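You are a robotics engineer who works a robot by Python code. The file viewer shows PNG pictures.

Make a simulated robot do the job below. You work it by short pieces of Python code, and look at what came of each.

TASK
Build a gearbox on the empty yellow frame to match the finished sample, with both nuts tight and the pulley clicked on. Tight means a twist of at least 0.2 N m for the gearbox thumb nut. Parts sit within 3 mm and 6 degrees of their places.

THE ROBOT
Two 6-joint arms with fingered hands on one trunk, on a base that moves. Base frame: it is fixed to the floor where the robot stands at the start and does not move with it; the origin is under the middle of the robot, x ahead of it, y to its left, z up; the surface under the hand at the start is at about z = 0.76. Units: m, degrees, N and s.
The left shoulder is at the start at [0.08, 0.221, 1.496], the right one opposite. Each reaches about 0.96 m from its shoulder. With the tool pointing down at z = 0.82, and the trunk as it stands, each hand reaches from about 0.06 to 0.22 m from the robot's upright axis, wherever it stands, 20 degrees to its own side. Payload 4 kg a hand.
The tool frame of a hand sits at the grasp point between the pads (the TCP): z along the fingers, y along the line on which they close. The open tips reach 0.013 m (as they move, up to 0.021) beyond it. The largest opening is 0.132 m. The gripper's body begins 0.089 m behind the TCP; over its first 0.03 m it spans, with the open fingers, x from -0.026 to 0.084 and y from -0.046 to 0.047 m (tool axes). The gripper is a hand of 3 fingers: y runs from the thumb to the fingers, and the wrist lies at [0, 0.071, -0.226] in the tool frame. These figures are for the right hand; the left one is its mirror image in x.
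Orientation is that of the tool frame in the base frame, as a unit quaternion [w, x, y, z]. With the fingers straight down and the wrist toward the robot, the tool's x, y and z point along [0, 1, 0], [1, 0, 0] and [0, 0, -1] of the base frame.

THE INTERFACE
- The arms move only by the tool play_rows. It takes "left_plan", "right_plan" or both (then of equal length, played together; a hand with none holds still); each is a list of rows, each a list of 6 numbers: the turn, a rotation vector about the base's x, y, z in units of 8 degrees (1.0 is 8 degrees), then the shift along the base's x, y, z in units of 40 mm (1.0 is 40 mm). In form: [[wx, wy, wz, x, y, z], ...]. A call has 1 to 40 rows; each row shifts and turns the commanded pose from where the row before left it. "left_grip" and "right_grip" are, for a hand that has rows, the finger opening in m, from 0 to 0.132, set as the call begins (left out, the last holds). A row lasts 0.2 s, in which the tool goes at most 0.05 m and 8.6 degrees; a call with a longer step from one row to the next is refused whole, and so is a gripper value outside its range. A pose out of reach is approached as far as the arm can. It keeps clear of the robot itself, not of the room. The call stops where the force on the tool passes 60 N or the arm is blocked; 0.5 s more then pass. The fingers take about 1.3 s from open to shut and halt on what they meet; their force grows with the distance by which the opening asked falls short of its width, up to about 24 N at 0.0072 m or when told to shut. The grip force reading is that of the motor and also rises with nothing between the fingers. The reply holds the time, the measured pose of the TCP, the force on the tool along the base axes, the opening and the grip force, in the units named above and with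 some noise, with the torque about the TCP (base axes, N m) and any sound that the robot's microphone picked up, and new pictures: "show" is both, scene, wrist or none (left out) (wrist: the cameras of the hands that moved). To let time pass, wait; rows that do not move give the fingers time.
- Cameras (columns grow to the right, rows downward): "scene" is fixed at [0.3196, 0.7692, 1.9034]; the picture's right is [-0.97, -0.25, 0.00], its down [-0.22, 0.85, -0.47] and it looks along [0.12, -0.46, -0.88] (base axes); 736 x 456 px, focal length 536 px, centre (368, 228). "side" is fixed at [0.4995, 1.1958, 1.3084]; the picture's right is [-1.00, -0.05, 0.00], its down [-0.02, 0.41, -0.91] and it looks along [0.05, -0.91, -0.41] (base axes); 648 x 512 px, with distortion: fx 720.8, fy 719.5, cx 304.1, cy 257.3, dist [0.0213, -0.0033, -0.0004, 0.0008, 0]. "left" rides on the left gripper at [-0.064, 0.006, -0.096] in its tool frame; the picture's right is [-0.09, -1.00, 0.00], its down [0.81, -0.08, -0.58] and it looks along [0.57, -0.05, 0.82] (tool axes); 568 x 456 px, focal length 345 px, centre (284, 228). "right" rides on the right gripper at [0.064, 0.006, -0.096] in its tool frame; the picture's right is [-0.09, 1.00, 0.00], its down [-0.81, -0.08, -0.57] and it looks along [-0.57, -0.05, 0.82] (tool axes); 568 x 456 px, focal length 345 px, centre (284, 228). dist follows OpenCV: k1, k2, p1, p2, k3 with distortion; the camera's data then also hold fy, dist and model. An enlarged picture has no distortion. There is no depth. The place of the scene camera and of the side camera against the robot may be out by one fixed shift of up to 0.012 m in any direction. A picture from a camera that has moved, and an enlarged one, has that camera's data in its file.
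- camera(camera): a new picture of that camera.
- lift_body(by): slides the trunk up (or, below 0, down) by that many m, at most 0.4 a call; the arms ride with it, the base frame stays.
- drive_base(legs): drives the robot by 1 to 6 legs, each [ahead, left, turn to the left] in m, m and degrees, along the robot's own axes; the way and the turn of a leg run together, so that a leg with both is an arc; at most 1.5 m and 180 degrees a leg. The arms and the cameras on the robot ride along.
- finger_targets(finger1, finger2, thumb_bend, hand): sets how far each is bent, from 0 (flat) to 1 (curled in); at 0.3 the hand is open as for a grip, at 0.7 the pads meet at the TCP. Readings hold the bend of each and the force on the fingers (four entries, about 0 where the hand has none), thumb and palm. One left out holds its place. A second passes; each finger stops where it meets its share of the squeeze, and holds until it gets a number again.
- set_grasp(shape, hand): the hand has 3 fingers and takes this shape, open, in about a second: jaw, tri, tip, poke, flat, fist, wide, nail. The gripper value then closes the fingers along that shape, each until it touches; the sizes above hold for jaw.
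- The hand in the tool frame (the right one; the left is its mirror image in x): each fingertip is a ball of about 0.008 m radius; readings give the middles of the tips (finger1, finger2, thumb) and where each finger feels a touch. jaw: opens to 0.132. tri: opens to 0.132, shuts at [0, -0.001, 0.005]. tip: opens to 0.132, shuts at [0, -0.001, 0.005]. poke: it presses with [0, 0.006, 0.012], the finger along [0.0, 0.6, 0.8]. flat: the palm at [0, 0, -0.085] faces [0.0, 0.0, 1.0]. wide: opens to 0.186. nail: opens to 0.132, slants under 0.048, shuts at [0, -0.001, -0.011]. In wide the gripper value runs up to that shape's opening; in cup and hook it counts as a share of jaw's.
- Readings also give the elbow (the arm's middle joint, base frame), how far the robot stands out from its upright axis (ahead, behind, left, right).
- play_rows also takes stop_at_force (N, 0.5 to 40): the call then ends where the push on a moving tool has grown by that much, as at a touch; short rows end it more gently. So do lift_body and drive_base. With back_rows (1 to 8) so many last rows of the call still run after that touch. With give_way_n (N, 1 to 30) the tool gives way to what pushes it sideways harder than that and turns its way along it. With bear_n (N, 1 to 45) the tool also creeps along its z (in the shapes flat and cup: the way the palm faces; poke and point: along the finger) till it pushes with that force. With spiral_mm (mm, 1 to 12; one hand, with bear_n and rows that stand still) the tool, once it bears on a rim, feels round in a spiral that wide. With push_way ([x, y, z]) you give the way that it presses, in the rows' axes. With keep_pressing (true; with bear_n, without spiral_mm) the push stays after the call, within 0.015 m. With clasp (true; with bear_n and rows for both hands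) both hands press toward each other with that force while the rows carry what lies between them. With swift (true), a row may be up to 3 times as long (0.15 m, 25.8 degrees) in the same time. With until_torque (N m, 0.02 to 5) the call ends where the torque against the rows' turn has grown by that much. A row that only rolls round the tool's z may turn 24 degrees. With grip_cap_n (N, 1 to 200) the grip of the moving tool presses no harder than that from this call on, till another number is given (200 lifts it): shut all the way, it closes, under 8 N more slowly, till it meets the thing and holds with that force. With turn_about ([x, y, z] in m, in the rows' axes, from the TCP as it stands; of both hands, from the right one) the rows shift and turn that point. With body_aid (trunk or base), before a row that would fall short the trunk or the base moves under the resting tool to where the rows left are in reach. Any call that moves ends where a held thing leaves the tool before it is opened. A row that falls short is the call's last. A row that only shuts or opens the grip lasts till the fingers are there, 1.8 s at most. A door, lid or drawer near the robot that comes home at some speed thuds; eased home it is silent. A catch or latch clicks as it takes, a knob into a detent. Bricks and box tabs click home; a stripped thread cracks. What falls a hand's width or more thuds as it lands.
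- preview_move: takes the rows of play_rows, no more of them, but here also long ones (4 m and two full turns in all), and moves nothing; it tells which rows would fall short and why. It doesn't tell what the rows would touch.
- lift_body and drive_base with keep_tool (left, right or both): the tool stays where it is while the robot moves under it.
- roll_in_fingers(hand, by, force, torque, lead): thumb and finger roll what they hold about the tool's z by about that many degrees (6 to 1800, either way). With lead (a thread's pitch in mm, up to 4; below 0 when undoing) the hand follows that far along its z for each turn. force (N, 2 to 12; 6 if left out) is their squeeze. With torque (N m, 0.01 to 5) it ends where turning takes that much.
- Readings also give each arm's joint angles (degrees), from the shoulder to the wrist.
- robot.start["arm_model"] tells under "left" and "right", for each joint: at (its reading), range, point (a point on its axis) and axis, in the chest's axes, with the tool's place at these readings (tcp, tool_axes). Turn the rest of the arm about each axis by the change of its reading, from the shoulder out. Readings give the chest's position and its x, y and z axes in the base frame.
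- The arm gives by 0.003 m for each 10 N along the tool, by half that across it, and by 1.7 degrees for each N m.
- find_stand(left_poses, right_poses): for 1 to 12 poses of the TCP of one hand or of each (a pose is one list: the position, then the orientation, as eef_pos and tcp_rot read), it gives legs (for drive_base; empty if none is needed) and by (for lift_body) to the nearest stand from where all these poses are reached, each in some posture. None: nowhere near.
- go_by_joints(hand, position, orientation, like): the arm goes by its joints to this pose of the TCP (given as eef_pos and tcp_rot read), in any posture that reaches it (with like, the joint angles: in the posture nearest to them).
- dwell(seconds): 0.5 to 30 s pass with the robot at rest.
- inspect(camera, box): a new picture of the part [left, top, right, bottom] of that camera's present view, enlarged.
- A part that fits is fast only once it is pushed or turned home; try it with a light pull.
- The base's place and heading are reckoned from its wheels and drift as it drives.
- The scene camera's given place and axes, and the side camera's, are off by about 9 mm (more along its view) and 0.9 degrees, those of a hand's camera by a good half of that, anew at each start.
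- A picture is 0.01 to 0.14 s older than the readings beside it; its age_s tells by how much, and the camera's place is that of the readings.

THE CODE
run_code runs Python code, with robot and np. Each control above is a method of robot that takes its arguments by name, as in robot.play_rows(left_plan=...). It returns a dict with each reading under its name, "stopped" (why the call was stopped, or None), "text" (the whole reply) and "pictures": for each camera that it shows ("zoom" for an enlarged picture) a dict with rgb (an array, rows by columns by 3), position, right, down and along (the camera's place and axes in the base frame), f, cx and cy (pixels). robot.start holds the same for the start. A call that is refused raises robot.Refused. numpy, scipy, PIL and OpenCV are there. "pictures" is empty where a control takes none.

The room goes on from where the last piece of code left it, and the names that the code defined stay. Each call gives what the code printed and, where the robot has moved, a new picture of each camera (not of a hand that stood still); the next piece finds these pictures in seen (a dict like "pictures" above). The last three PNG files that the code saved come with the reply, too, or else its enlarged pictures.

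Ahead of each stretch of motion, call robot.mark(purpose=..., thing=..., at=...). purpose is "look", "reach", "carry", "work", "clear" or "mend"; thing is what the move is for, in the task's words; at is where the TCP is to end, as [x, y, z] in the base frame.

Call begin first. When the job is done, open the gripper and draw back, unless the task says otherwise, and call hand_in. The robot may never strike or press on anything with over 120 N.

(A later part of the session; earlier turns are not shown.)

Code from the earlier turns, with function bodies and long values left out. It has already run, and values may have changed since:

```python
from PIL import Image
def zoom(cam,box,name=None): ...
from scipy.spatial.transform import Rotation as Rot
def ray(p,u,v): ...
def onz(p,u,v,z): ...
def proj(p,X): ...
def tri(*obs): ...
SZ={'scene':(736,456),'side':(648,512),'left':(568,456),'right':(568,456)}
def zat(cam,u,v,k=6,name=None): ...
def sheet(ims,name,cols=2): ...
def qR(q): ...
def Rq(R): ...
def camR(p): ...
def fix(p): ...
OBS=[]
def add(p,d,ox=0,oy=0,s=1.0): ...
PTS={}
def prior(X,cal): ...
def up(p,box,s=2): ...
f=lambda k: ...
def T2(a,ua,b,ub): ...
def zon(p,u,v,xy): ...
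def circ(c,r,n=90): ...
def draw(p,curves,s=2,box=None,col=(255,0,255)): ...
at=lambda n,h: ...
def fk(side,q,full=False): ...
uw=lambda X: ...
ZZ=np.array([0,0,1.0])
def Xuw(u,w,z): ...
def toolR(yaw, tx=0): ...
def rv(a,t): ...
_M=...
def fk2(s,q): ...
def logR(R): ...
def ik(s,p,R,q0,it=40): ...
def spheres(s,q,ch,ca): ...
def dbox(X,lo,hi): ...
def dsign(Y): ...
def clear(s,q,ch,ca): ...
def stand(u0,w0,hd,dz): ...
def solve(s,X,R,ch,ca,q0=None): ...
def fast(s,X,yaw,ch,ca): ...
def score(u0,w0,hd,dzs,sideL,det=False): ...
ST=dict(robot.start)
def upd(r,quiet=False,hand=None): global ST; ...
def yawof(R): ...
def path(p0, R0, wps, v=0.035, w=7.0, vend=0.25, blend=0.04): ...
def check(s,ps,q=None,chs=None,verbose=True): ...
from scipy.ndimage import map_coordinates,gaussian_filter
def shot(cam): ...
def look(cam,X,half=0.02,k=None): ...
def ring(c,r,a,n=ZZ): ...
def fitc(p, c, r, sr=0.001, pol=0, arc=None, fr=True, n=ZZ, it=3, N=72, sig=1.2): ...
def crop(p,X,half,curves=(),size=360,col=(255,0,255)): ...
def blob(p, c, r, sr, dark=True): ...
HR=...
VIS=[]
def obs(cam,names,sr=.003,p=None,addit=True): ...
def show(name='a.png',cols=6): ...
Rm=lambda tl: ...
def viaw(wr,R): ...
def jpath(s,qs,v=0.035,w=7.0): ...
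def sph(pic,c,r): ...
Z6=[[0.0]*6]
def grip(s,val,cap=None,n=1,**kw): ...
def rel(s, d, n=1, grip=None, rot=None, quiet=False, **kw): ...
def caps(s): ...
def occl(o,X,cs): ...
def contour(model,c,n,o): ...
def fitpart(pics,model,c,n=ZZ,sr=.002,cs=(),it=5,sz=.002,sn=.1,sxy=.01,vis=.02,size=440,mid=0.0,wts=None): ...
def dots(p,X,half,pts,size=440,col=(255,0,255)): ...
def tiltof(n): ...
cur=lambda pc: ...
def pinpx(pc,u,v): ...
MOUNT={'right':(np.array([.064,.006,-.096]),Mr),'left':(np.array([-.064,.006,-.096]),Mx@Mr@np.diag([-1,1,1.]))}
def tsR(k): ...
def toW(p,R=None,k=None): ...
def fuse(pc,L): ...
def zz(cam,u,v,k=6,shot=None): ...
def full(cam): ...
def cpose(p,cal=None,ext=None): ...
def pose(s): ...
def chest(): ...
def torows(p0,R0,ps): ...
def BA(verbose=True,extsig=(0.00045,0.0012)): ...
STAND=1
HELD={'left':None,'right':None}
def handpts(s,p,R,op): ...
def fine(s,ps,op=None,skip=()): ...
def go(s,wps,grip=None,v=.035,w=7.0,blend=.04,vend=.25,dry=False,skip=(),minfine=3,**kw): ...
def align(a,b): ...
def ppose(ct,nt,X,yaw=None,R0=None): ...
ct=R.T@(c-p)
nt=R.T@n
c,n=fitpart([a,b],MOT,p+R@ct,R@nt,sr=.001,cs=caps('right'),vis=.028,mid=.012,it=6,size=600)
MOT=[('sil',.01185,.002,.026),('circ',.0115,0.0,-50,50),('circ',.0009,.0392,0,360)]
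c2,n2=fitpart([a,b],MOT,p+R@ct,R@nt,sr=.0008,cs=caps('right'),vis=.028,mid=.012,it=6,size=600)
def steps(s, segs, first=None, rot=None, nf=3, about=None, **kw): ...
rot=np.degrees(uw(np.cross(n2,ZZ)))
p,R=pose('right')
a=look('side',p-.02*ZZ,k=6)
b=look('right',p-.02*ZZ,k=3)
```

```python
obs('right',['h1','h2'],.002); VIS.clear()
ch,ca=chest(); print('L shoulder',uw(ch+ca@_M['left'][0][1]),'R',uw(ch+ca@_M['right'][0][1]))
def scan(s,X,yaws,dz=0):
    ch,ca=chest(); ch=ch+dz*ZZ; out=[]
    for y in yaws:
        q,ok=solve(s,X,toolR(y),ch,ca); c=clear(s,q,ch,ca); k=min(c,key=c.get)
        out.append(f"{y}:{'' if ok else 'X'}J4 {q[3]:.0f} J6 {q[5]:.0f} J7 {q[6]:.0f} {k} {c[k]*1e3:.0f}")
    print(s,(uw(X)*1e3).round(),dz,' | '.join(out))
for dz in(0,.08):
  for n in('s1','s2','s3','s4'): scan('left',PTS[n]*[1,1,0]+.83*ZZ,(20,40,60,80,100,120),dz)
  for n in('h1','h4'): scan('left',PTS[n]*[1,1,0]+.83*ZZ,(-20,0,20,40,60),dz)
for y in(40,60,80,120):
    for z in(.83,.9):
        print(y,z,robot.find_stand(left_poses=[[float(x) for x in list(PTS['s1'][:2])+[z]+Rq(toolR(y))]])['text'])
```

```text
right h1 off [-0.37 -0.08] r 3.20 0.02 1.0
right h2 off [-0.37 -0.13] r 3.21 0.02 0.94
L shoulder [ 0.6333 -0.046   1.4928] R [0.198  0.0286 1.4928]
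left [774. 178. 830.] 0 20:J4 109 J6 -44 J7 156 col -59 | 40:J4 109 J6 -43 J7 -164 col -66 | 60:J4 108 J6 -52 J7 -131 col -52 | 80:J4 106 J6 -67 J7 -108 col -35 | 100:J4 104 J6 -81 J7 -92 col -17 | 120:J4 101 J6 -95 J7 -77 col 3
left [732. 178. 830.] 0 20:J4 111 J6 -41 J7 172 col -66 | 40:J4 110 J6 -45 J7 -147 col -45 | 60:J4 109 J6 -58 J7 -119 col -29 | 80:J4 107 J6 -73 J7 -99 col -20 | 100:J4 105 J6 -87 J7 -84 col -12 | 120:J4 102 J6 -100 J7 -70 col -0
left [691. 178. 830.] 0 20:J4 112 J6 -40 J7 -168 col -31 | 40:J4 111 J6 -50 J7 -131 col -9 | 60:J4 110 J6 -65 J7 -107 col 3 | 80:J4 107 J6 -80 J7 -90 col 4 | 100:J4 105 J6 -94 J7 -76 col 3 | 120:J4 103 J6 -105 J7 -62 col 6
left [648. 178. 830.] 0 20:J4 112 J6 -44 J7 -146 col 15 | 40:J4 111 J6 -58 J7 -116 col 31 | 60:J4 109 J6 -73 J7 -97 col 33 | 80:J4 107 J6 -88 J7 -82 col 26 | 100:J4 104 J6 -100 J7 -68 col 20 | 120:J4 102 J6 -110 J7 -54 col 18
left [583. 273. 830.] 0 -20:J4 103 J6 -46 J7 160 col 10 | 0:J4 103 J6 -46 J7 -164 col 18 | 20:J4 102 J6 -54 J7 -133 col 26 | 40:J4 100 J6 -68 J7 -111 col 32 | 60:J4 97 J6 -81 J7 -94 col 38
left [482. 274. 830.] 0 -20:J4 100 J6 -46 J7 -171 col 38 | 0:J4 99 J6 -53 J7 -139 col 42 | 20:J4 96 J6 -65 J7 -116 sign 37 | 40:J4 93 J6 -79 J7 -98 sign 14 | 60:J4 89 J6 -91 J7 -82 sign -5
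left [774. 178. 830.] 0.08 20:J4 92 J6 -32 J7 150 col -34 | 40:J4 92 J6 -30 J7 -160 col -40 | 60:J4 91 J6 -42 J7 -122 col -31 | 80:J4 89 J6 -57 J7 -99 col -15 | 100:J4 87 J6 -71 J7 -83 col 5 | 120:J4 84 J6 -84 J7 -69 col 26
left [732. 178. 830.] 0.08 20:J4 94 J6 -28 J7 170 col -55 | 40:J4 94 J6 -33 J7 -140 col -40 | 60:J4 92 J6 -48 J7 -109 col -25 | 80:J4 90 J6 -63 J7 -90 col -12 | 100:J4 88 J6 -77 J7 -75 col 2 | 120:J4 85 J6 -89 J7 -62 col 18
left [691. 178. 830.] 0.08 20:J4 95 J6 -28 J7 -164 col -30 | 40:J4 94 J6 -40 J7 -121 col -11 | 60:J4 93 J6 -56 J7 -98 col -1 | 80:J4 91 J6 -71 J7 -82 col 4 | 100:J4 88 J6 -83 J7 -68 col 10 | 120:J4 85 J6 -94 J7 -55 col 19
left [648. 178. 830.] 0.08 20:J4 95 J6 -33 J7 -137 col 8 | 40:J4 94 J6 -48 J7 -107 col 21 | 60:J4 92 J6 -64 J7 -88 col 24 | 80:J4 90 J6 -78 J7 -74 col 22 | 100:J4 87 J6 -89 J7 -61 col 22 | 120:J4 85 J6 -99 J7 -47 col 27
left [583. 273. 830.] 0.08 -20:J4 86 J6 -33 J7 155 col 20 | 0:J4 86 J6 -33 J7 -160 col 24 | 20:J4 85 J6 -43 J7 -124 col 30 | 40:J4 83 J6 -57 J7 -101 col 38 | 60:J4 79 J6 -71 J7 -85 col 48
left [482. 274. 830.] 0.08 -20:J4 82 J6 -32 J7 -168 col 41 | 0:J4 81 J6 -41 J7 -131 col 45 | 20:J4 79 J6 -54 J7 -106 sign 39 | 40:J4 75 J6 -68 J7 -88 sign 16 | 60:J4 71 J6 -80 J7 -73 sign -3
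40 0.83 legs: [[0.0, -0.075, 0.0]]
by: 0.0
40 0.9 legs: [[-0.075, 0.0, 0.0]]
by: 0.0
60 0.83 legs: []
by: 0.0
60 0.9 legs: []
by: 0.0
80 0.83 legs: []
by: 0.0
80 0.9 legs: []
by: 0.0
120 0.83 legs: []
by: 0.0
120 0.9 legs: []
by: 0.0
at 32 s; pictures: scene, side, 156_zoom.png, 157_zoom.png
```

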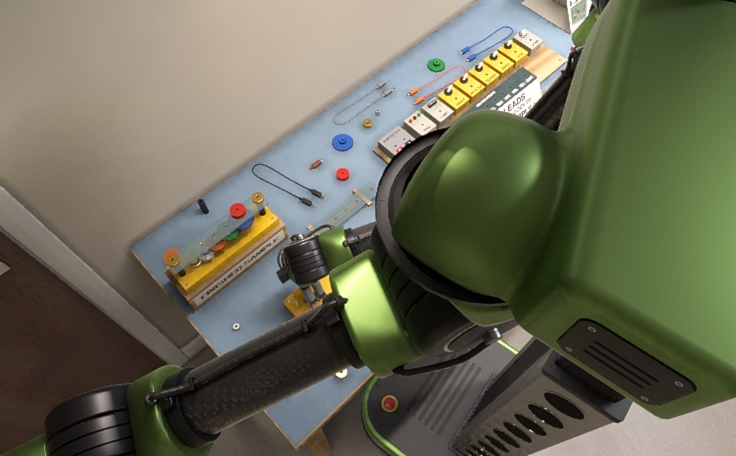

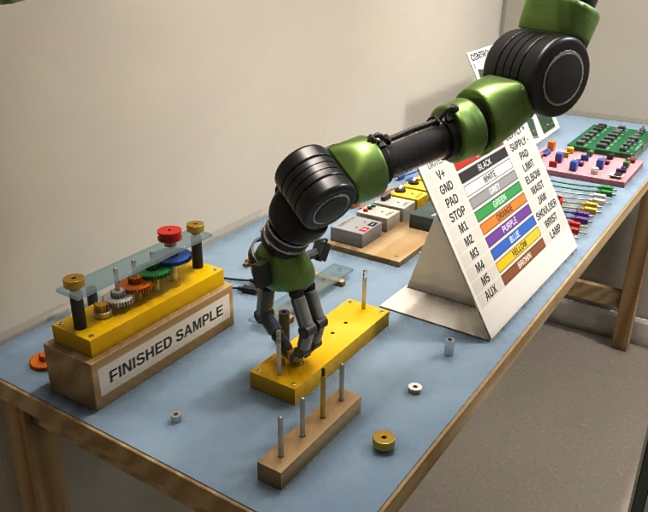

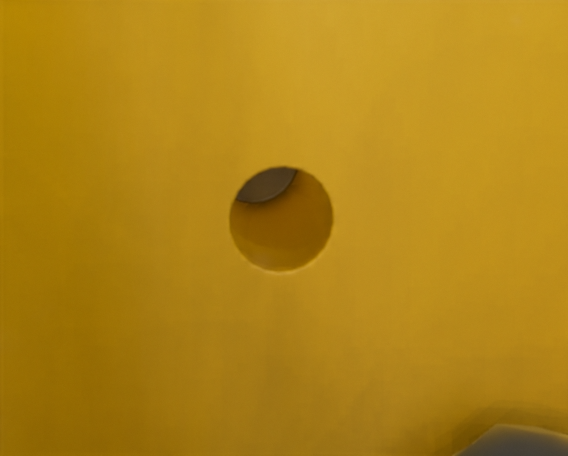

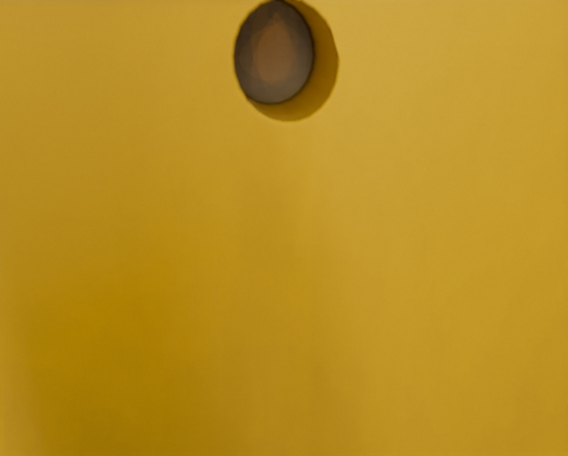

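```python
HELD['right']=None
robot.mark(purpose='clear',thing='motor',at=[float(x) for x in Xuw(.615,.262,.875)])
r=grip('right',.034)
p,R=pose('right')
r=go('right',[(p+.035*ZZ,R),(Xuw(.615,.245,.885),toolR(5))],v=.03,blend=.02)
s4=PTS['s4']
robot.mark(purpose='reach',thing='steel shaft',at=[float(x) for x in s4-[0,0,.004]])
r=upd(robot.set_grasp(shape='tip',hand='right'),hand='right'); print(ST['right_fingertips'])
a=look('side',PTS['hm']+.015*ZZ,k=6)
c,r_,e,sh=fitc(a,PTS['hm']+.019*ZZ,.0009,.0006)
Image.fromarray(crop(a,PTS['hm']+.01*ZZ,.025,[circ(PTS['hm']+.0185*ZZ,.0096),PTS['hm']+.0187*ZZ,circ(PTS['hm'],.0124)],600)).save('a.png')
```

```text
t=33.5 r uwz [611.8 277.8 805. ] yaw -4.9 tilt [-0.58  8.64] F [-0.7 -0.  -0.1] T [-0.   -0.02  0.03] op 0.0354 g 0.1 ff [0.1, 0.1, 0.0, 0.1, 0.0, 0.0] stop: None
    left_mean force: [0.14, -0.41, 0.02] | right_mean force: [-0.25, -0.02, 0.22] | right joints allow a turn about the tool's z of: [80.0, -50.0]
   tips [[12.3, 24.1, 5.0], [-12.5, 25.8, 4.5], [-0.7, -26.5, 3.2]]
right 6 rows; unreachable [] clear {'sign': (0.084, 0), 'sample': (0.105, 0), 'wall': (0.346, 0), 'col': (0.076, 5)} 
   q end [ -61.    8.    0.   85.  -37.  -77. -111.] J4min 65 J6 -77..-71 |J7|max 111
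   near (mm,row): {'studL': (33, 5), 's4': (53, 5), 's3': (70, 5), 'sl2': (111, 5), 's2': (111, 5)}
t=35.2 r uwz [614.2 243.9 882.7] yaw 5.0 tilt [-0.01 -0.03] F [-0.2  0.   0.2] T [-0.01 -0.01  0.  ] op 0.0351 g 0.1 ff [0.1, 0.0, 0.0, 0.0, 0.0, 0.1] stop: None
    right joints allow a turn about the tool's z of: [70.0, -50.0]
   miss [ 0.1 -0.1 -2.6] q [-61.3, 7.8, 0.0, 85.7, -37.1, -77.6, -110.9]
t=36.1 r uwz [614.3 243.9 882.7] yaw 5.0 tilt [-0.01 -0.03] F [-0.2 -0.1  0. ] T [0.02 0.01 0.  ] op 0.1295 g 0.0 ff [0.0, 0.1, 0.0, 0.0, 0.1, 0.0] stop: None
[[0.0117, 0.072, 0.0052], [-0.0117, 0.0724, 0.0059], [0.0002, -0.0731, 0.0038]]
at 36 s; pictures: scene, right, side, a.png
```

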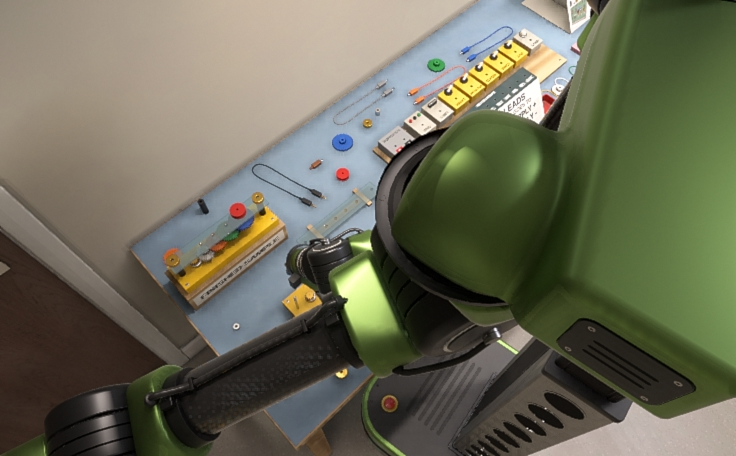

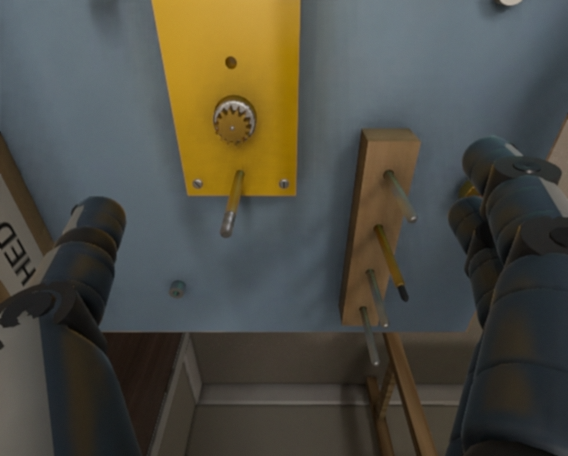

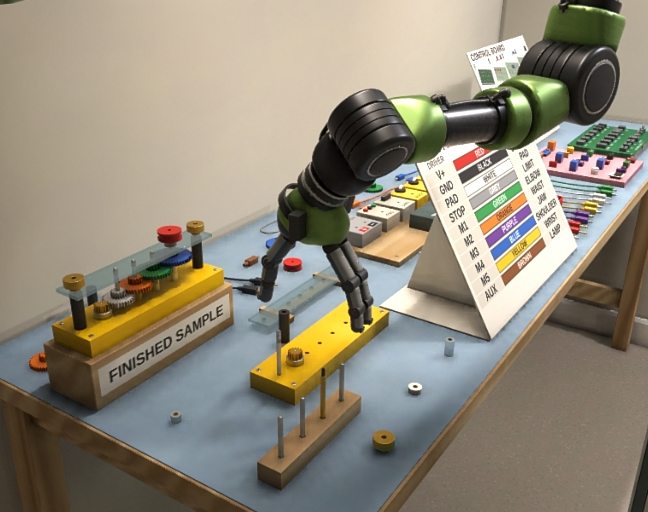

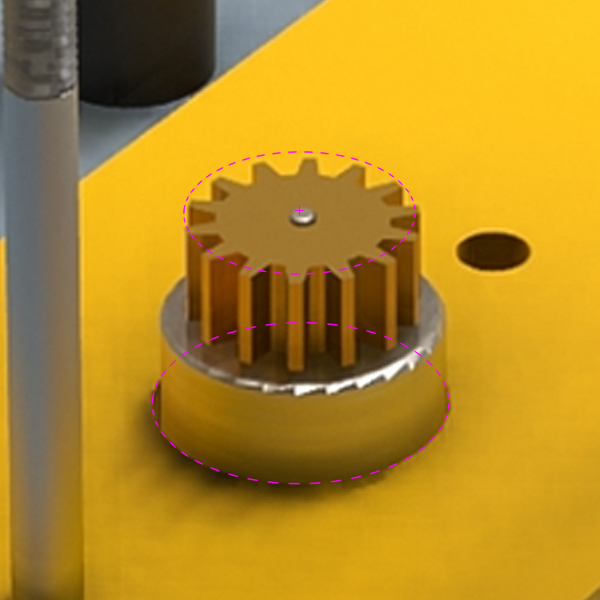

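```python
CMD={}
def play(quiet=False,**kw):
    hs=[s for s in('left','right') if s+'_plan' in kw]
    for s in hs:
        if s not in CMD: CMD[s]=(np.array(ST[s+'_eef_pos']),qR(ST[s+'_tcp_rot']))
    r=upd(robot.play_rows(**kw),quiet=quiet,hand=hs[0] if len(hs)==1 else None)
    for s in hs:
        pm,Rm_=np.array(ST[s+'_eef_pos']),qR(ST[s+'_tcp_rot'])
        if r['stopped'] or 'out of reach' in r['text'] or any(k in kw for k in('bear_n','give_way_n','turn_about')): CMD[s]=(pm,Rm_); continue
        p,R=CMD[s]
        for row in kw[s+'_plan']: p=p+np.array(row[3:])*.04; R=Rot.from_rotvec(np.radians(8*np.array(row[:3]))).as_matrix()@R
        if np.linalg.norm(ST[s+'_force'])<1.8:
            if not quiet: print('   meas-cmd',(uw(pm-p)*1e3).round(1))
            g=.3 if np.linalg.norm(pm-p)<.0025 else 1; p=p+g*(pm-p); R=Rot.from_rotvec(g*Rot.from_matrix(Rm_@R.T).as_rotvec()).as_matrix()@R
        CMD[s]=(p,R)
    return r
def cmd(s): return toW(*CMD[s]) if s in CMD else pose(s)
def go(s,wps,grip=None,v=.035,w=7.0,blend=.04,vend=.25,dry=False,skip=(),minfine=3,vis=False,force=False,**kw):
    p,R=pose(s) if vis else cmd(s); ps=path(p,R,wps,v=v,w=w,blend=blend,vend=vend); q,bad,worst=check(s,ps); mf=fine(s,ps,grip,skip)
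    rows=torows(p,R,ps)
    if dry: return ps
    if not force and(worst['sign'][0]<.008 or worst['wall'][0]<0 or mf<minfine or bad): raise RuntimeError('NOT RUN')
    for i in range(0,len(rows),40):
        a={s+'_plan':rows[i:i+40]}
        if grip is not None and i==0: a[s+'_grip']=float(grip)
        r=play(**a,**kw)
        if r['stopped'] or 'out of reach' in r['text']: raise RuntimeError('stopped')
    full(s); print('   miss',(uw(pose(s)[0]-ps[-1][0])*1e3).round(1),'q',ST[s+'_joint angles'])
    return r
def grip(s,val,cap=None,n=1,**kw):
    a={s+'_plan':Z6*n,s+'_grip':float(val)}
    if cap: a['grip_cap_n']=cap
    r=play(**a,**kw); print('   tips',(np.array(ST[s+'_fingertips'])*1e3).round(1).tolist()); return r
def steps(s,segs,first=None,rot=None,nf=3,about=None,grip=None,**kw):
    dz=np.concatenate([np.full(n,d/n) for d,n in segs]); rows=[]; Rk=tsR(STAND).T
    for i,d in enumerate(dz):
        D=Xuw(0,0,d*1e-3); Wv=np.zeros(3)
        if i<nf:
            if first is not None: D=D+Xuw(first[0],first[1],0)*1e-3/nf
            if rot is not None:
                Wv=Xuw(*rot)/nf
                if about is not None: D=D-np.cross(np.radians(Wv),about)
        rows.append([float(x) for x in np.concatenate([Rk@Wv/8,Rk@D/.04])])
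    if grip is not None: kw[s+'_grip']=float(grip)
    r=play(**{s+'_plan':rows},**kw); full(s); return r
def rel(s,d,n=1,grip=None,rot=None,**kw): return steps(s,[(d[2],n)],first=d[:2],rot=rot,nf=n,grip=grip,**kw)
HR.update(scBL=.0033,scFL=.0033,scBR=.0033,scFR=.0033)
obs('right',['h1','spS'],.002)
for nm in('scBL','scFL','studL','s4','s3'):
    pc=look('right',PTS[nm],.012); VIS.append(crop(pc,PTS[nm],.008,[circ(PTS[nm],.003),PTS[nm]],240))
show(cols=7)
r=go('right',[(s4*[1,1,0]+.858*ZZ,toolR(5))],grip=.026,v=.025); print(ST['right_fingertips'])
```

```text
right h1 off [0.14 0.41] r 3.21 0.02 1.0
right spS off [-0.3   0.23] r 2.57 0.118 0.9
right 6 rows; unreachable [] clear {'sign': (0.112, 0), 'sample': (0.174, 0), 'wall': (0.405, 0), 'col': (0.067, 5)} 
   q end [ -70.   11.    0.   77.  -39.  -79. -100.] J4min 77 J6 -79..-77 |J7|max 110
   near (mm,row): {'s4': (16, 5), 's3': (28, 5), 'studL': (51, 5), 's2': (67, 5), 's1': (107, 5)}
t=38.0 r uwz [646.9 177.5 858.7] yaw 5.0 tilt [-0.01 -0.03] F [ 0.7  0.7 -0.2] T [ 0.02 -0.    0.02] op 0.0284 g 1.9 ff [0.1, 0.1, 0.0, 0.1, 0.1, 0.0] stop: None
    right joints allow a turn about the tool's z of: [70.0, -60.0]
   meas-cmd [-0.5  0.1  0.5]
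   miss [-1.3 -0.9  0.9] q [-70.8, 10.6, 0.0, 78.0, -39.4, -79.6, -100.2]
[[0.0114, 0.0232, 0.006], [-0.0124, 0.0225, 0.0052], [0.0001, -0.023, 0.0038]]
at 38 s; pictures: scene, right, side, a.png
```

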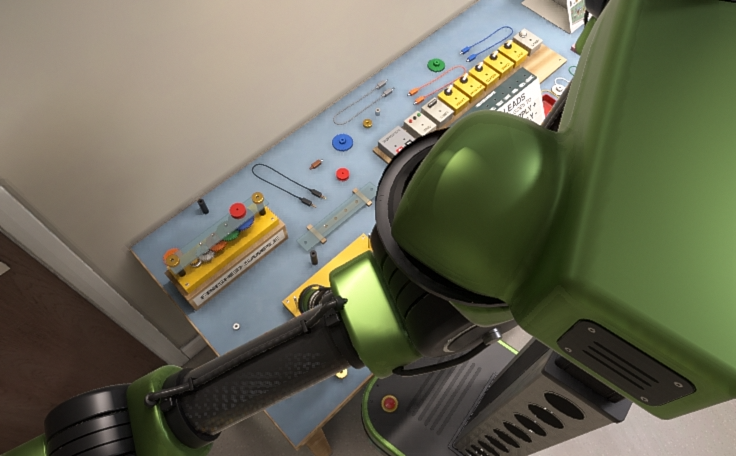

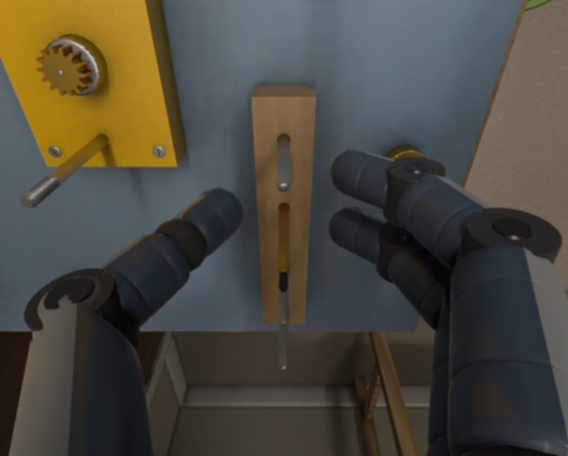

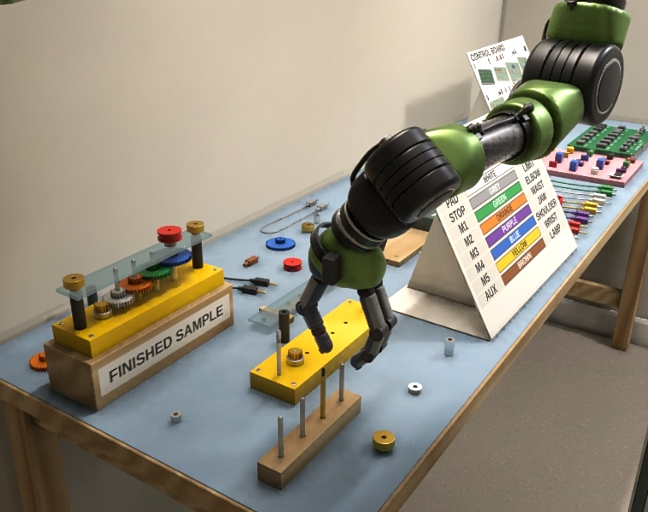

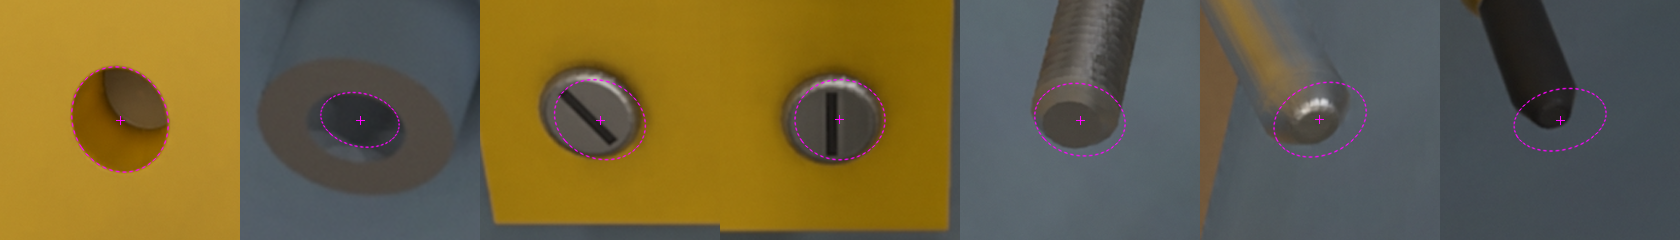

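```python
OBS[:]=[o for o in OBS if not(o[1]=='spS' and o[0]['shot'].startswith('right@36'))]
def slot(p,c):
    q=fix(p); im=gaussian_filter(p['rgb'].astype(float).mean(-1),.8); c=np.array(c,float); g=np.arange(-.0034,.00341,.00008); gx,gy=np.meshgrid(g,g); G=np.stack([gx.ravel(),gy.ravel(),0*gx.ravel()],1); G=G[np.linalg.norm(G,axis=1)<.003]
    for _ in range(5):
        uv=proj(q,c+G)-.5; v=map_coordinates(im,[uv[:,1],uv[:,0]],order=1,mode='nearest'); lo=np.percentile(v,4); hi=np.median(v); w=np.clip(((lo+hi)/2-v)/(hi-lo)*4+.5,0,1)
        from scipy.ndimage import label
        c=c+(G*w[:,None]).sum(0)/w.sum()
    return c
def inview(cam,X,m=10):
    q=fix(full(cam)); u,v=proj(q,X); Wd,H=SZ[cam]
    if (X-q['position'])@q['along']<=0 or not(m<u<Wd-m and m<v<H-m): return False
    return not(cam in MOUNT and occl(q['position'],np.array([X]),[(a,b,r+.002) for a,b,r in caps(cam)])[0])
OUT=dict(spS=.0061,spT=.0061,spM=.0061,spX=.0061,spD=.0086,studL=.00235,studR=.00235)
def obs(cam,names,sr=.003,p=None,addit=True):
    out={}
    for n in names:
        X=PTS[n]
        if p is None and not inview(cam,X): print(n,'not in view'); continue
        pp=p or look(cam,X,0.014 if n!='hm' else .022); good=True
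        if n.startswith('sc'): c=slot(pp,X); r2=.0026;e=0;sh=1
        elif n.startswith('stud'): c,r2,e,sh=fitc(pp,X,OUT[n],.0007,fr=False,it=4); c,r2,e,sh=fitc(pp,c,OUT[n],.0003); good=e<.07 and abs(r2-OUT[n])<.0003
        else:
            r=HR[n]; c=blob(pp,X,r,sr,dark=(n!='motor'))
            if n in OUT: r=OUT[n]; c,r2,e,sh=fitc(pp,c,r,.0012,fr=False); c,r2,e,sh=fitc(pp,c,r,.0005)
            else: c,r2,e,sh=fitc(pp,c,r,r*.3,pol=(1 if n!='motor' else 0))
            good=e<.08 and abs(r2-r)<.0003 and sh>.7
        print(cam,n,'off',(uw(c-X)*1e3).round(2)[:2],'r %.2f'%(r2*1e3),e,sh,'' if good else 'DROPPED'); VIS.append(crop(pp,c,max(.007,r2*1.4),[circ(c,r2),c],200))
        if good:
            out[n]=c
            if addit: u,v=proj(fix(pp),c); OBS.append((pp,n,u,v,max(1.0,pp['f']/1200)*(1.5 if n[:2] in('sc','st') else 1)))
    return out
obs('right',['scBL','scFL','studL'],.002); show('b.png')
BA()
p,R=pose('right'); print(uw(p))
SH=[('sil',.003,.024,.066)]
s4=PTS['s4']; a=look('side',s4-.025*ZZ,k=6); b=look('right',s4-.025*ZZ,k=4)
c,n=fitpart([a,b],SH,s4-.073*ZZ,ZZ,sr=.001,cs=caps('right'),vis=.035,mid=.048,it=5,size=560,sz=.0002); show(cols=3)
print(uw(c+.063*n)*1e3,tiltof(n),uw(s4)*1e3)
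```

```text
right scBL off [-0.13  0.79] r 2.60 0 1 
right scFL off [0.93 0.  ] r 2.60 0 1 
right studL off [-0.    0.24] r 2.75 0.216 0.94 DROPPED
rms 0.34 big: [] ext rms 0.17 0.007
   left [0. 0. 0.] [0. 0. 0.] sd [4. 4. 4.] [0.4 0.4 0.4]
   right [-0.95  1.24 -4.37] [-0.07  0.15 -0.45] sd [0.48 1.12 1.6 ] [0.1  0.13 0.11]
   stand1 [ 0.79 -8.   -0.15] [-0.   -0.03 -0.68] sd [0.97 1.32 0.52] [0.07 0.07 0.14]
[0.6466 0.1778 0.8587]
[648.1152 178.6384 825.0589] [-0.24  0.08] [648.0068 178.8929 835.0594]
at 38 s; pictures: b.png, a.png
```

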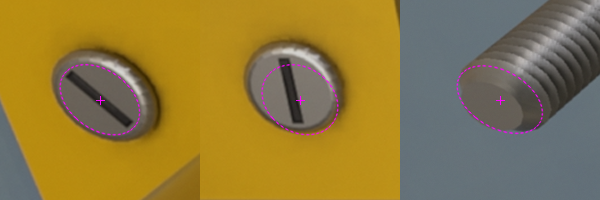

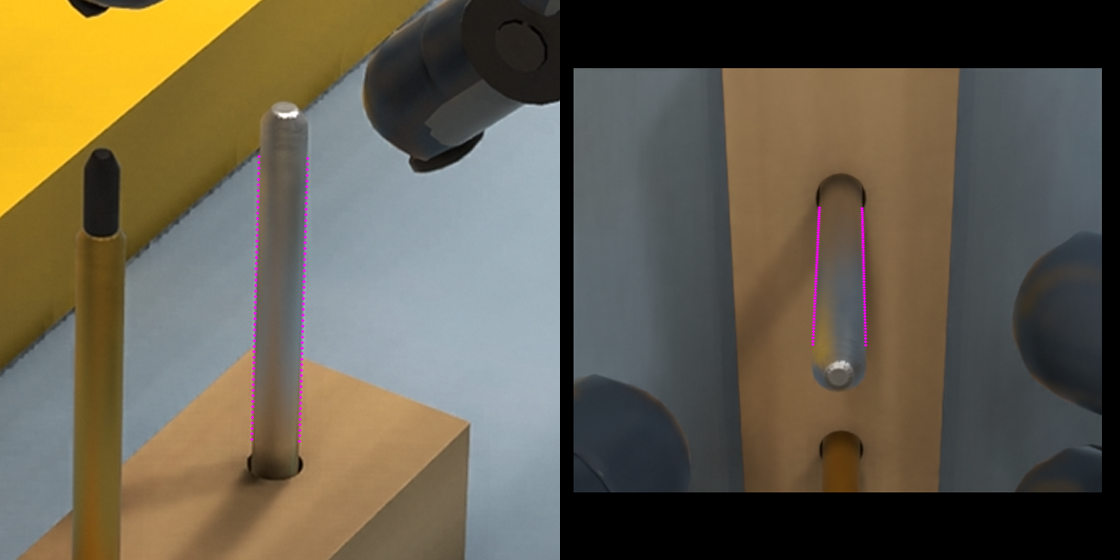

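```python
OBS[:]=[o for o in OBS if not(o[1]=='scFL' and o[0]['shot']==shot('right'))]
def slot(p,c,sr=.002):
    q=fix(p); im=gaussian_filter(p['rgb'].astype(float).mean(-1),1.0); c=np.array(c,float); best=(0,c,0)
    def sc(C,t):
        d=np.array([np.cos(t),np.sin(t),0]); n_=np.array([-d[1],d[0],0]); l=np.linspace(-.0022,.0022,12)[:,None]
        def sm(O):
            uv=proj(q,(C[:,None]+O[None]).reshape(-1,3))-.5; return map_coordinates(im,[uv[:,1],uv[:,0]],order=1,mode='nearest').reshape(len(C),-1)
        m=sm(l*d); return np.minimum(sm(l*d+.0007*n_)-m,sm(l*d-.0007*n_)-m).mean(1)
    g=np.arange(-sr,sr+1e-9,.0002); C=c+np.array([[x,y,0] for x in g for y in g])
    for t in np.radians(np.arange(0,180,6)):
        s=sc(C,t); i=s.argmax()
        if s[i]>best[0]: best=(s[i],C[i],t)
    _,c,t=best; d=np.array([np.cos(t),np.sin(t),0]); n_=np.array([-d[1],d[0],0])
    G=np.array([x*d+y*n_ for x in np.arange(-.0028,.00281,.00005) for y in np.arange(-.0006,.00061,.00005)])
    for _ in range(4):
        uv=proj(q,c+G)-.5; v=map_coordinates(im,[uv[:,1],uv[:,0]],order=1,mode='nearest'); lo=np.percentile(v,10); hi=np.percentile(v,80); w=np.clip(((lo+hi)/2-v)/(hi-lo)*3+.5,0,1); c=c+(G*w[:,None]).sum(0)/w.sum()
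    return c
OUT.update(studL=.0019,studR=.0019)
cs_=c+.063*n
Rg=toolR(5); PIN=np.array([.0062,-.0002,.005]); T=cs_-Rg@PIN
robot.mark(purpose='reach',thing='steel shaft',at=[float(x) for x in T])
r=go('right',[(T,Rg)],grip=.02,v=.012,vis=True,skip=('s4',))
a=look('side',cs_,k=6); b=look('right',cs_,k=3); p,R=pose('right'); print('shaft in tool',(R.T@(cs_-p)*1e3).round(2),ST['right_fingertips'])
sheet([a,b],'a.png')
```

```text
right 5 rows; unreachable [] clear {'sign': (0.122, 0), 'sample': (0.215, 4), 'wall': (0.464, 0), 'col': (0.067, 0)} 
   q end [-71.  13.   0.  70. -40. -75. -97.] J4min 70 J6 -79..-75 |J7|max 100
   near (mm,row): {'s3': (21, 4), 'studL': (50, 4), 's2': (58, 4), 's1': (99, 4), 'sl2': (160, 4)}
t=39.6 r uwz [655.6 177.5 831. ] yaw 5.0 tilt [-0.01 -0.02] F [ 0.  -0.4  0. ] T [ 0.   -0.01 -0.02] op 0.02 g 0.1 ff [0.0, 0.0, 0.1, 0.1, 0.0, 0.0] stop: None
    right joints allow a turn about the tool's z of: [280.0, -60.0]
   meas-cmd [ 0.9 -0.3  1.3]
   miss [1.2 0.2 0.5] q [-70.9, 12.8, 0.0, 70.3, -40.1, -75.4, -96.5]
shaft in tool [7.37 0.13 5.47] [[0.0127, 0.0174, 0.0043], [-0.0126, 0.018, 0.0052], [0.0005, -0.0186, 0.004]]
at 40 s; pictures: scene, right, side, a.png
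```

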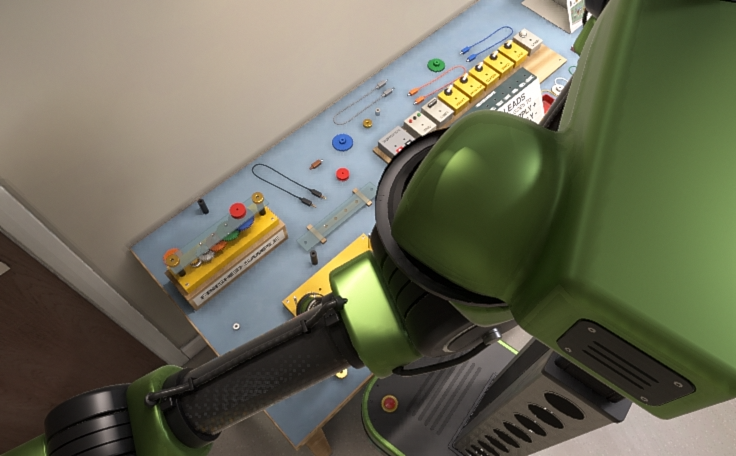

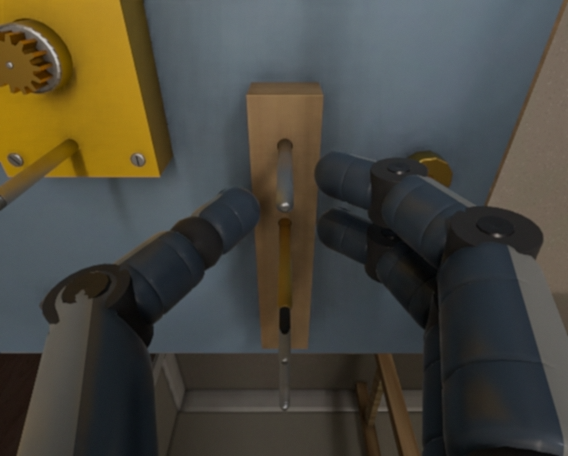

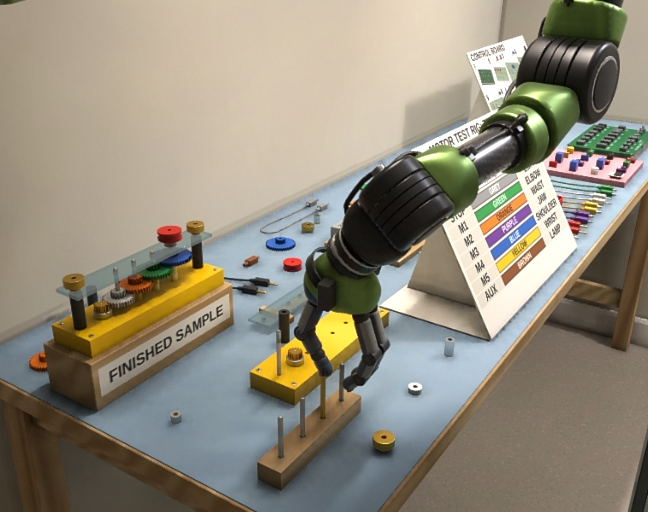

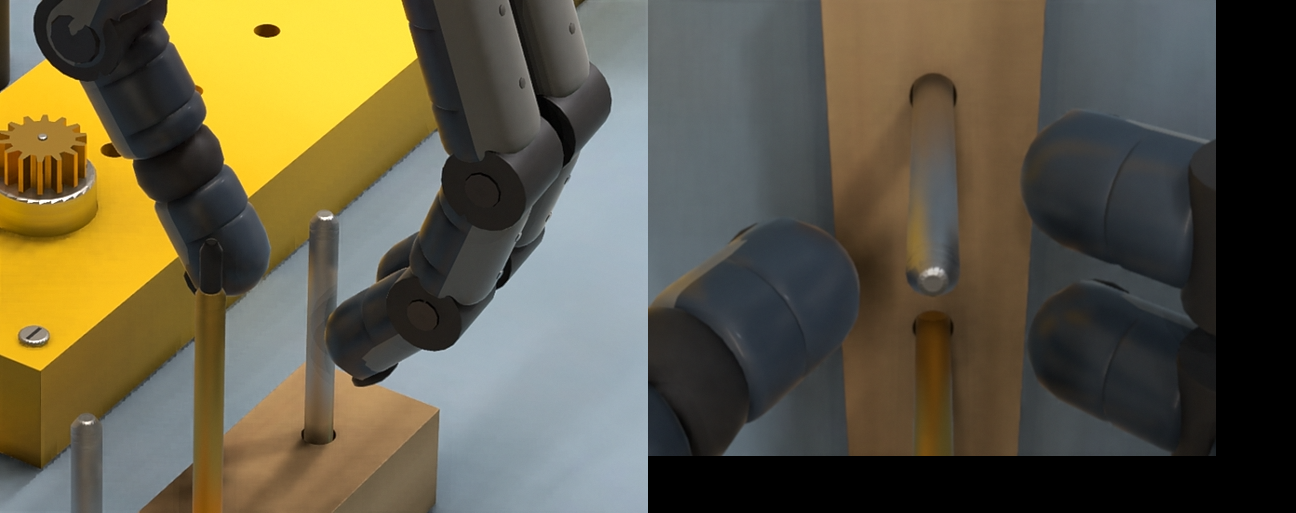

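```python
c,n=fitpart([a,b],SH,s4-.073*ZZ,ZZ,sr=.001,cs=caps('right'),vis=.035,mid=.048,it=5,size=560,sz=.0002); VIS.clear()
print('shaft in tool',(R.T@(c+.063*n-p)*1e3).round(2))
r=grip('right',0.0,cap=7,n=2)
a=look('side',cs_,k=6); b=look('right',cs_,k=3)
sheet([a,b],'a.png')
```

```text
shaft in tool [7.03 0.32 5.47]
t=41.1 r uwz [655.9 177.6 831.1] yaw 5.0 tilt [-0.01 -0.02] F [-0.2  0.2  0.8] T [0.   0.   0.02] op 0.0013 g 7.4 ff [4.1, 0.1, 0.1, 0.1, 4.7, 0.1] stop: None
    left_mean force: [0.3, 0.02, 0.05] | right_mean force: [0.12, -0.26, 0.04] | right_touch: [[0.0095, 0.0028, 0.0056], -, [0.0037, -0.001, 0.0025]] | right joints allow a turn about the tool's z of: [280.0, -60.0]
   meas-cmd [ 0.9 -0.1  1. ]
   tips [[12.5, 8.3, 4.5], [-11.6, 4.0, 2.5], [0.5, -6.2, 2.9]]
at 41 s; pictures: scene, right, side, a.png
```

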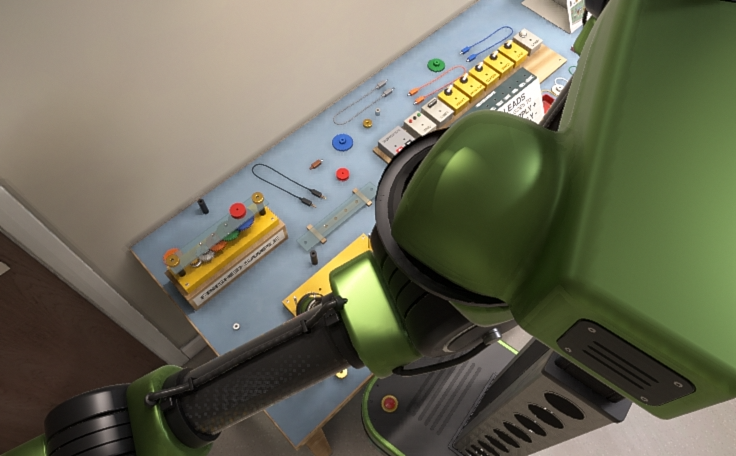

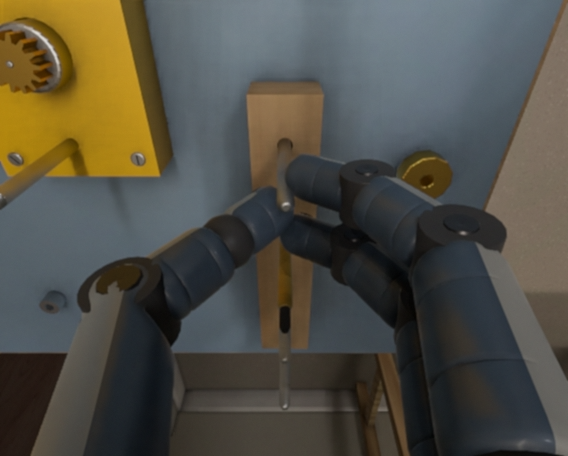

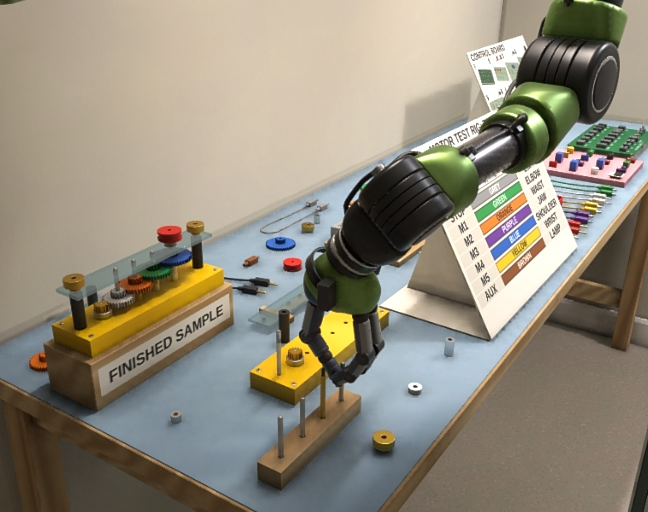

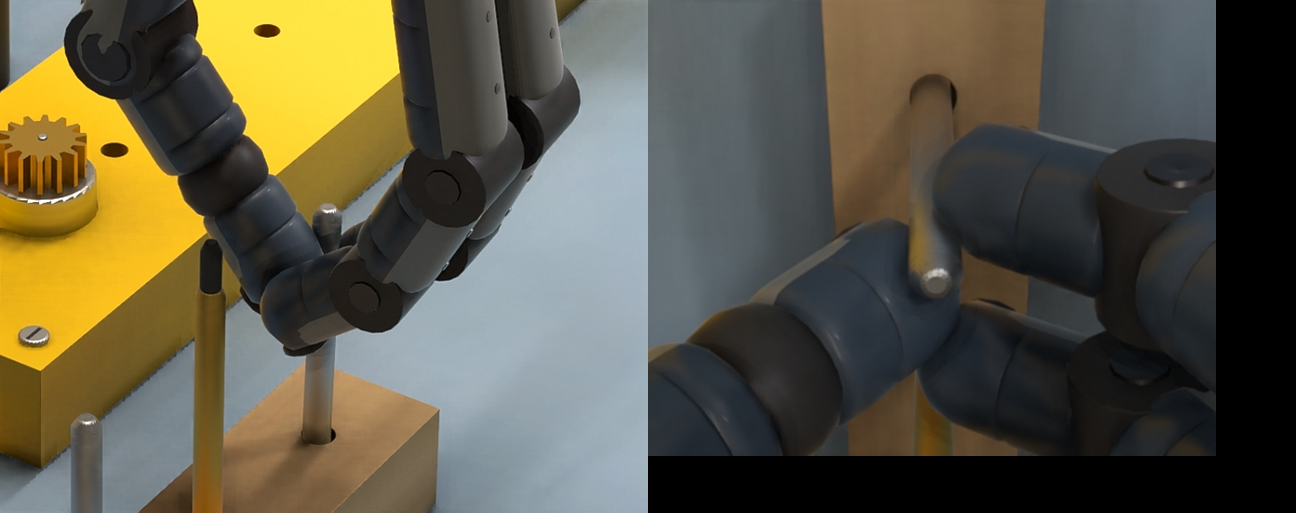

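```python
robot.mark(purpose='carry',thing='steel shaft',at=[float(x) for x in PTS['h1']+[0,0,.053]])
r=steps('right',[(3,1),(30,5),(4,1)]); print(ST['right_fingertips'])
p,R=pose('right'); X=p+R@np.array([.007,0,.036])
a=look('side',X,k=6); b=look('right',X,k=3)
sheet([a,b],'a.png')
```

```text
t=42.9 r uwz [654.8 177.8 866.8] yaw 5.0 tilt [-0.01 -0.02] F [-0.3 -0.4 -0.2] T [ 0.01 -0.03 -0.01] op 0.0006 g 7.0 ff [4.1, 0.0, 0.0, 0.1, 5.0, 0.0] stop: None
    right_touch: [[0.0098, 0.0026, 0.0044], -, [0.0041, -0.0015, 0.0033]] | right joints allow a turn about the tool's z of: [70.0, -60.0]
   meas-cmd [-0.4  0.1 -0.6]
[[0.0125, 0.0083, 0.0045], [-0.0116, 0.004, 0.0025], [0.0005, -0.0062, 0.0029]]
at 43 s; pictures: scene, right, side, a.png
```

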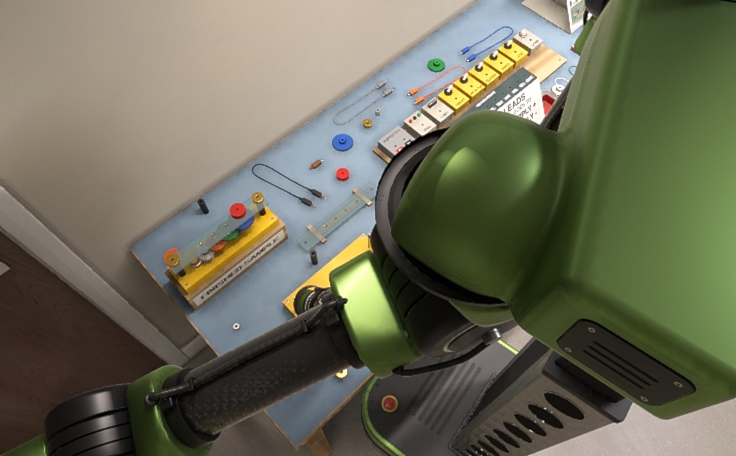

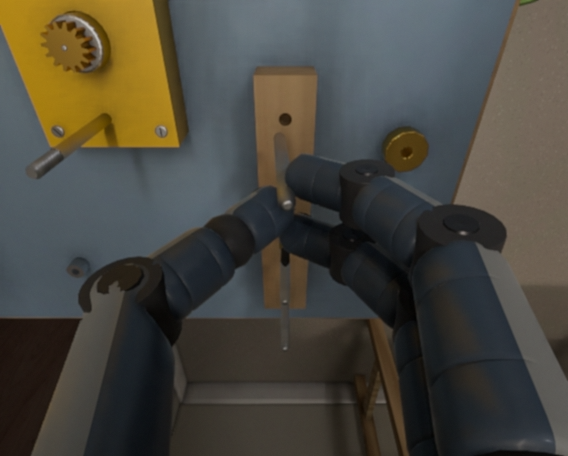

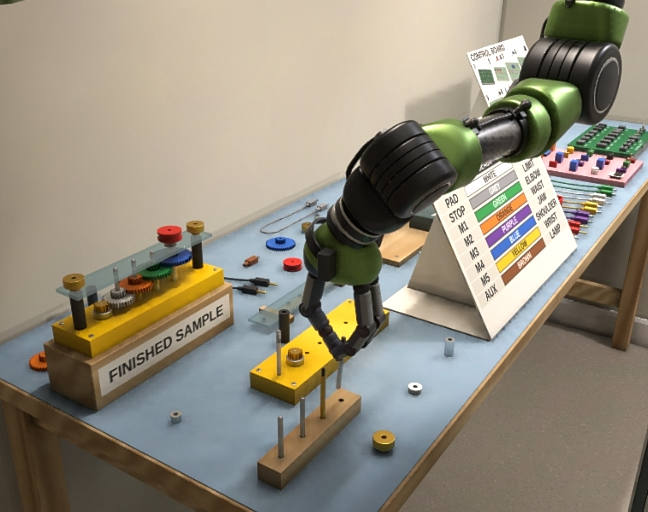

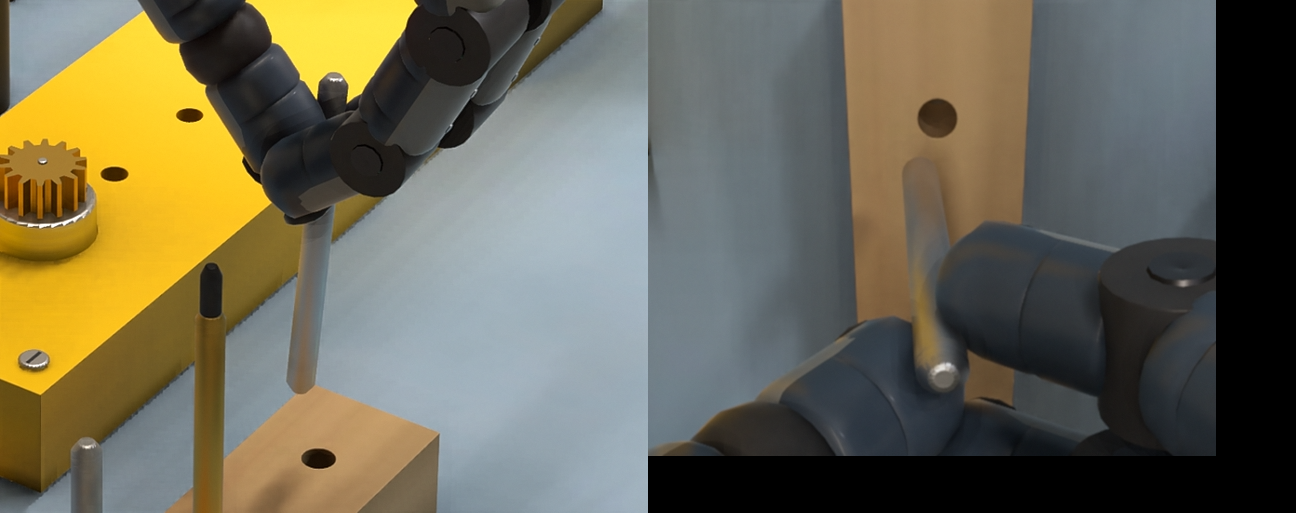

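```python
HR['r4']=.0035; 
obs('right',['scBL','scFL','r4','nutB'],.002); show('b.png'); BA(verbose=False)
bt,e1=tri((fix(a),300,391),(fix(b),918-648,163)); tp,e2=tri((fix(a),334,76),(fix(b),941-648,376)); print(uw(bt),uw(tp),e1,e2,np.linalg.norm(tp-bt))
n=(tp-bt)/np.linalg.norm(tp-bt)
SH=[('sil',.003,.004,.069)]
def caps(s):
    p,R=pose(s); out=[]
    for t in ST[s+'_fingertips']:
        t=np.array(t); sg=1 if t[1]>0 else -1; k=np.array([t[0],sg*max(.036,abs(t[1])+.012),-.045]); j=t+np.array([0,sg*.016,-.014])
        out+=[(p+R@t,p+R@j,.0098),(p+R@j,p+R@k,.0125),(p+R@k,p+R@np.array([t[0],sg*.026,-.09]),.014)]
    return out
c,n=fitpart([a,b],SH,bt,n,sr=.0007,cs=caps('right'),vis=.042,mid=.036,it=5,size=640,sz=.0002); show(cols=3)
p,R=pose('right'); ct=R.T@(c-p); nt=R.T@n; print('in tool',(ct*1e3).round(2),nt,tiltof(n))
```

```text
right scBL off [ 0.21 -0.08] r 2.60 0 1 
right scFL off [-0.22  0.13] r 2.60 0 1 
right r4 off [-0.15 -0.46] r 3.55 0.02 1.0 
right nutB off [-0.22 -0.7 ] r 3.71 0.208 1.0 DROPPED
[0.6503 0.1818 0.7988] [0.6467 0.1781 0.872 ] [0.0001, 0.0001] [0.0001, 0.0001] 0.07343359073506796
in tool [ 4.06 -2.7  67.2 ] [ 0.0551  0.0537 -0.997 ] [-3.42 -2.85]
at 43 s; pictures: b.png, a.png
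```

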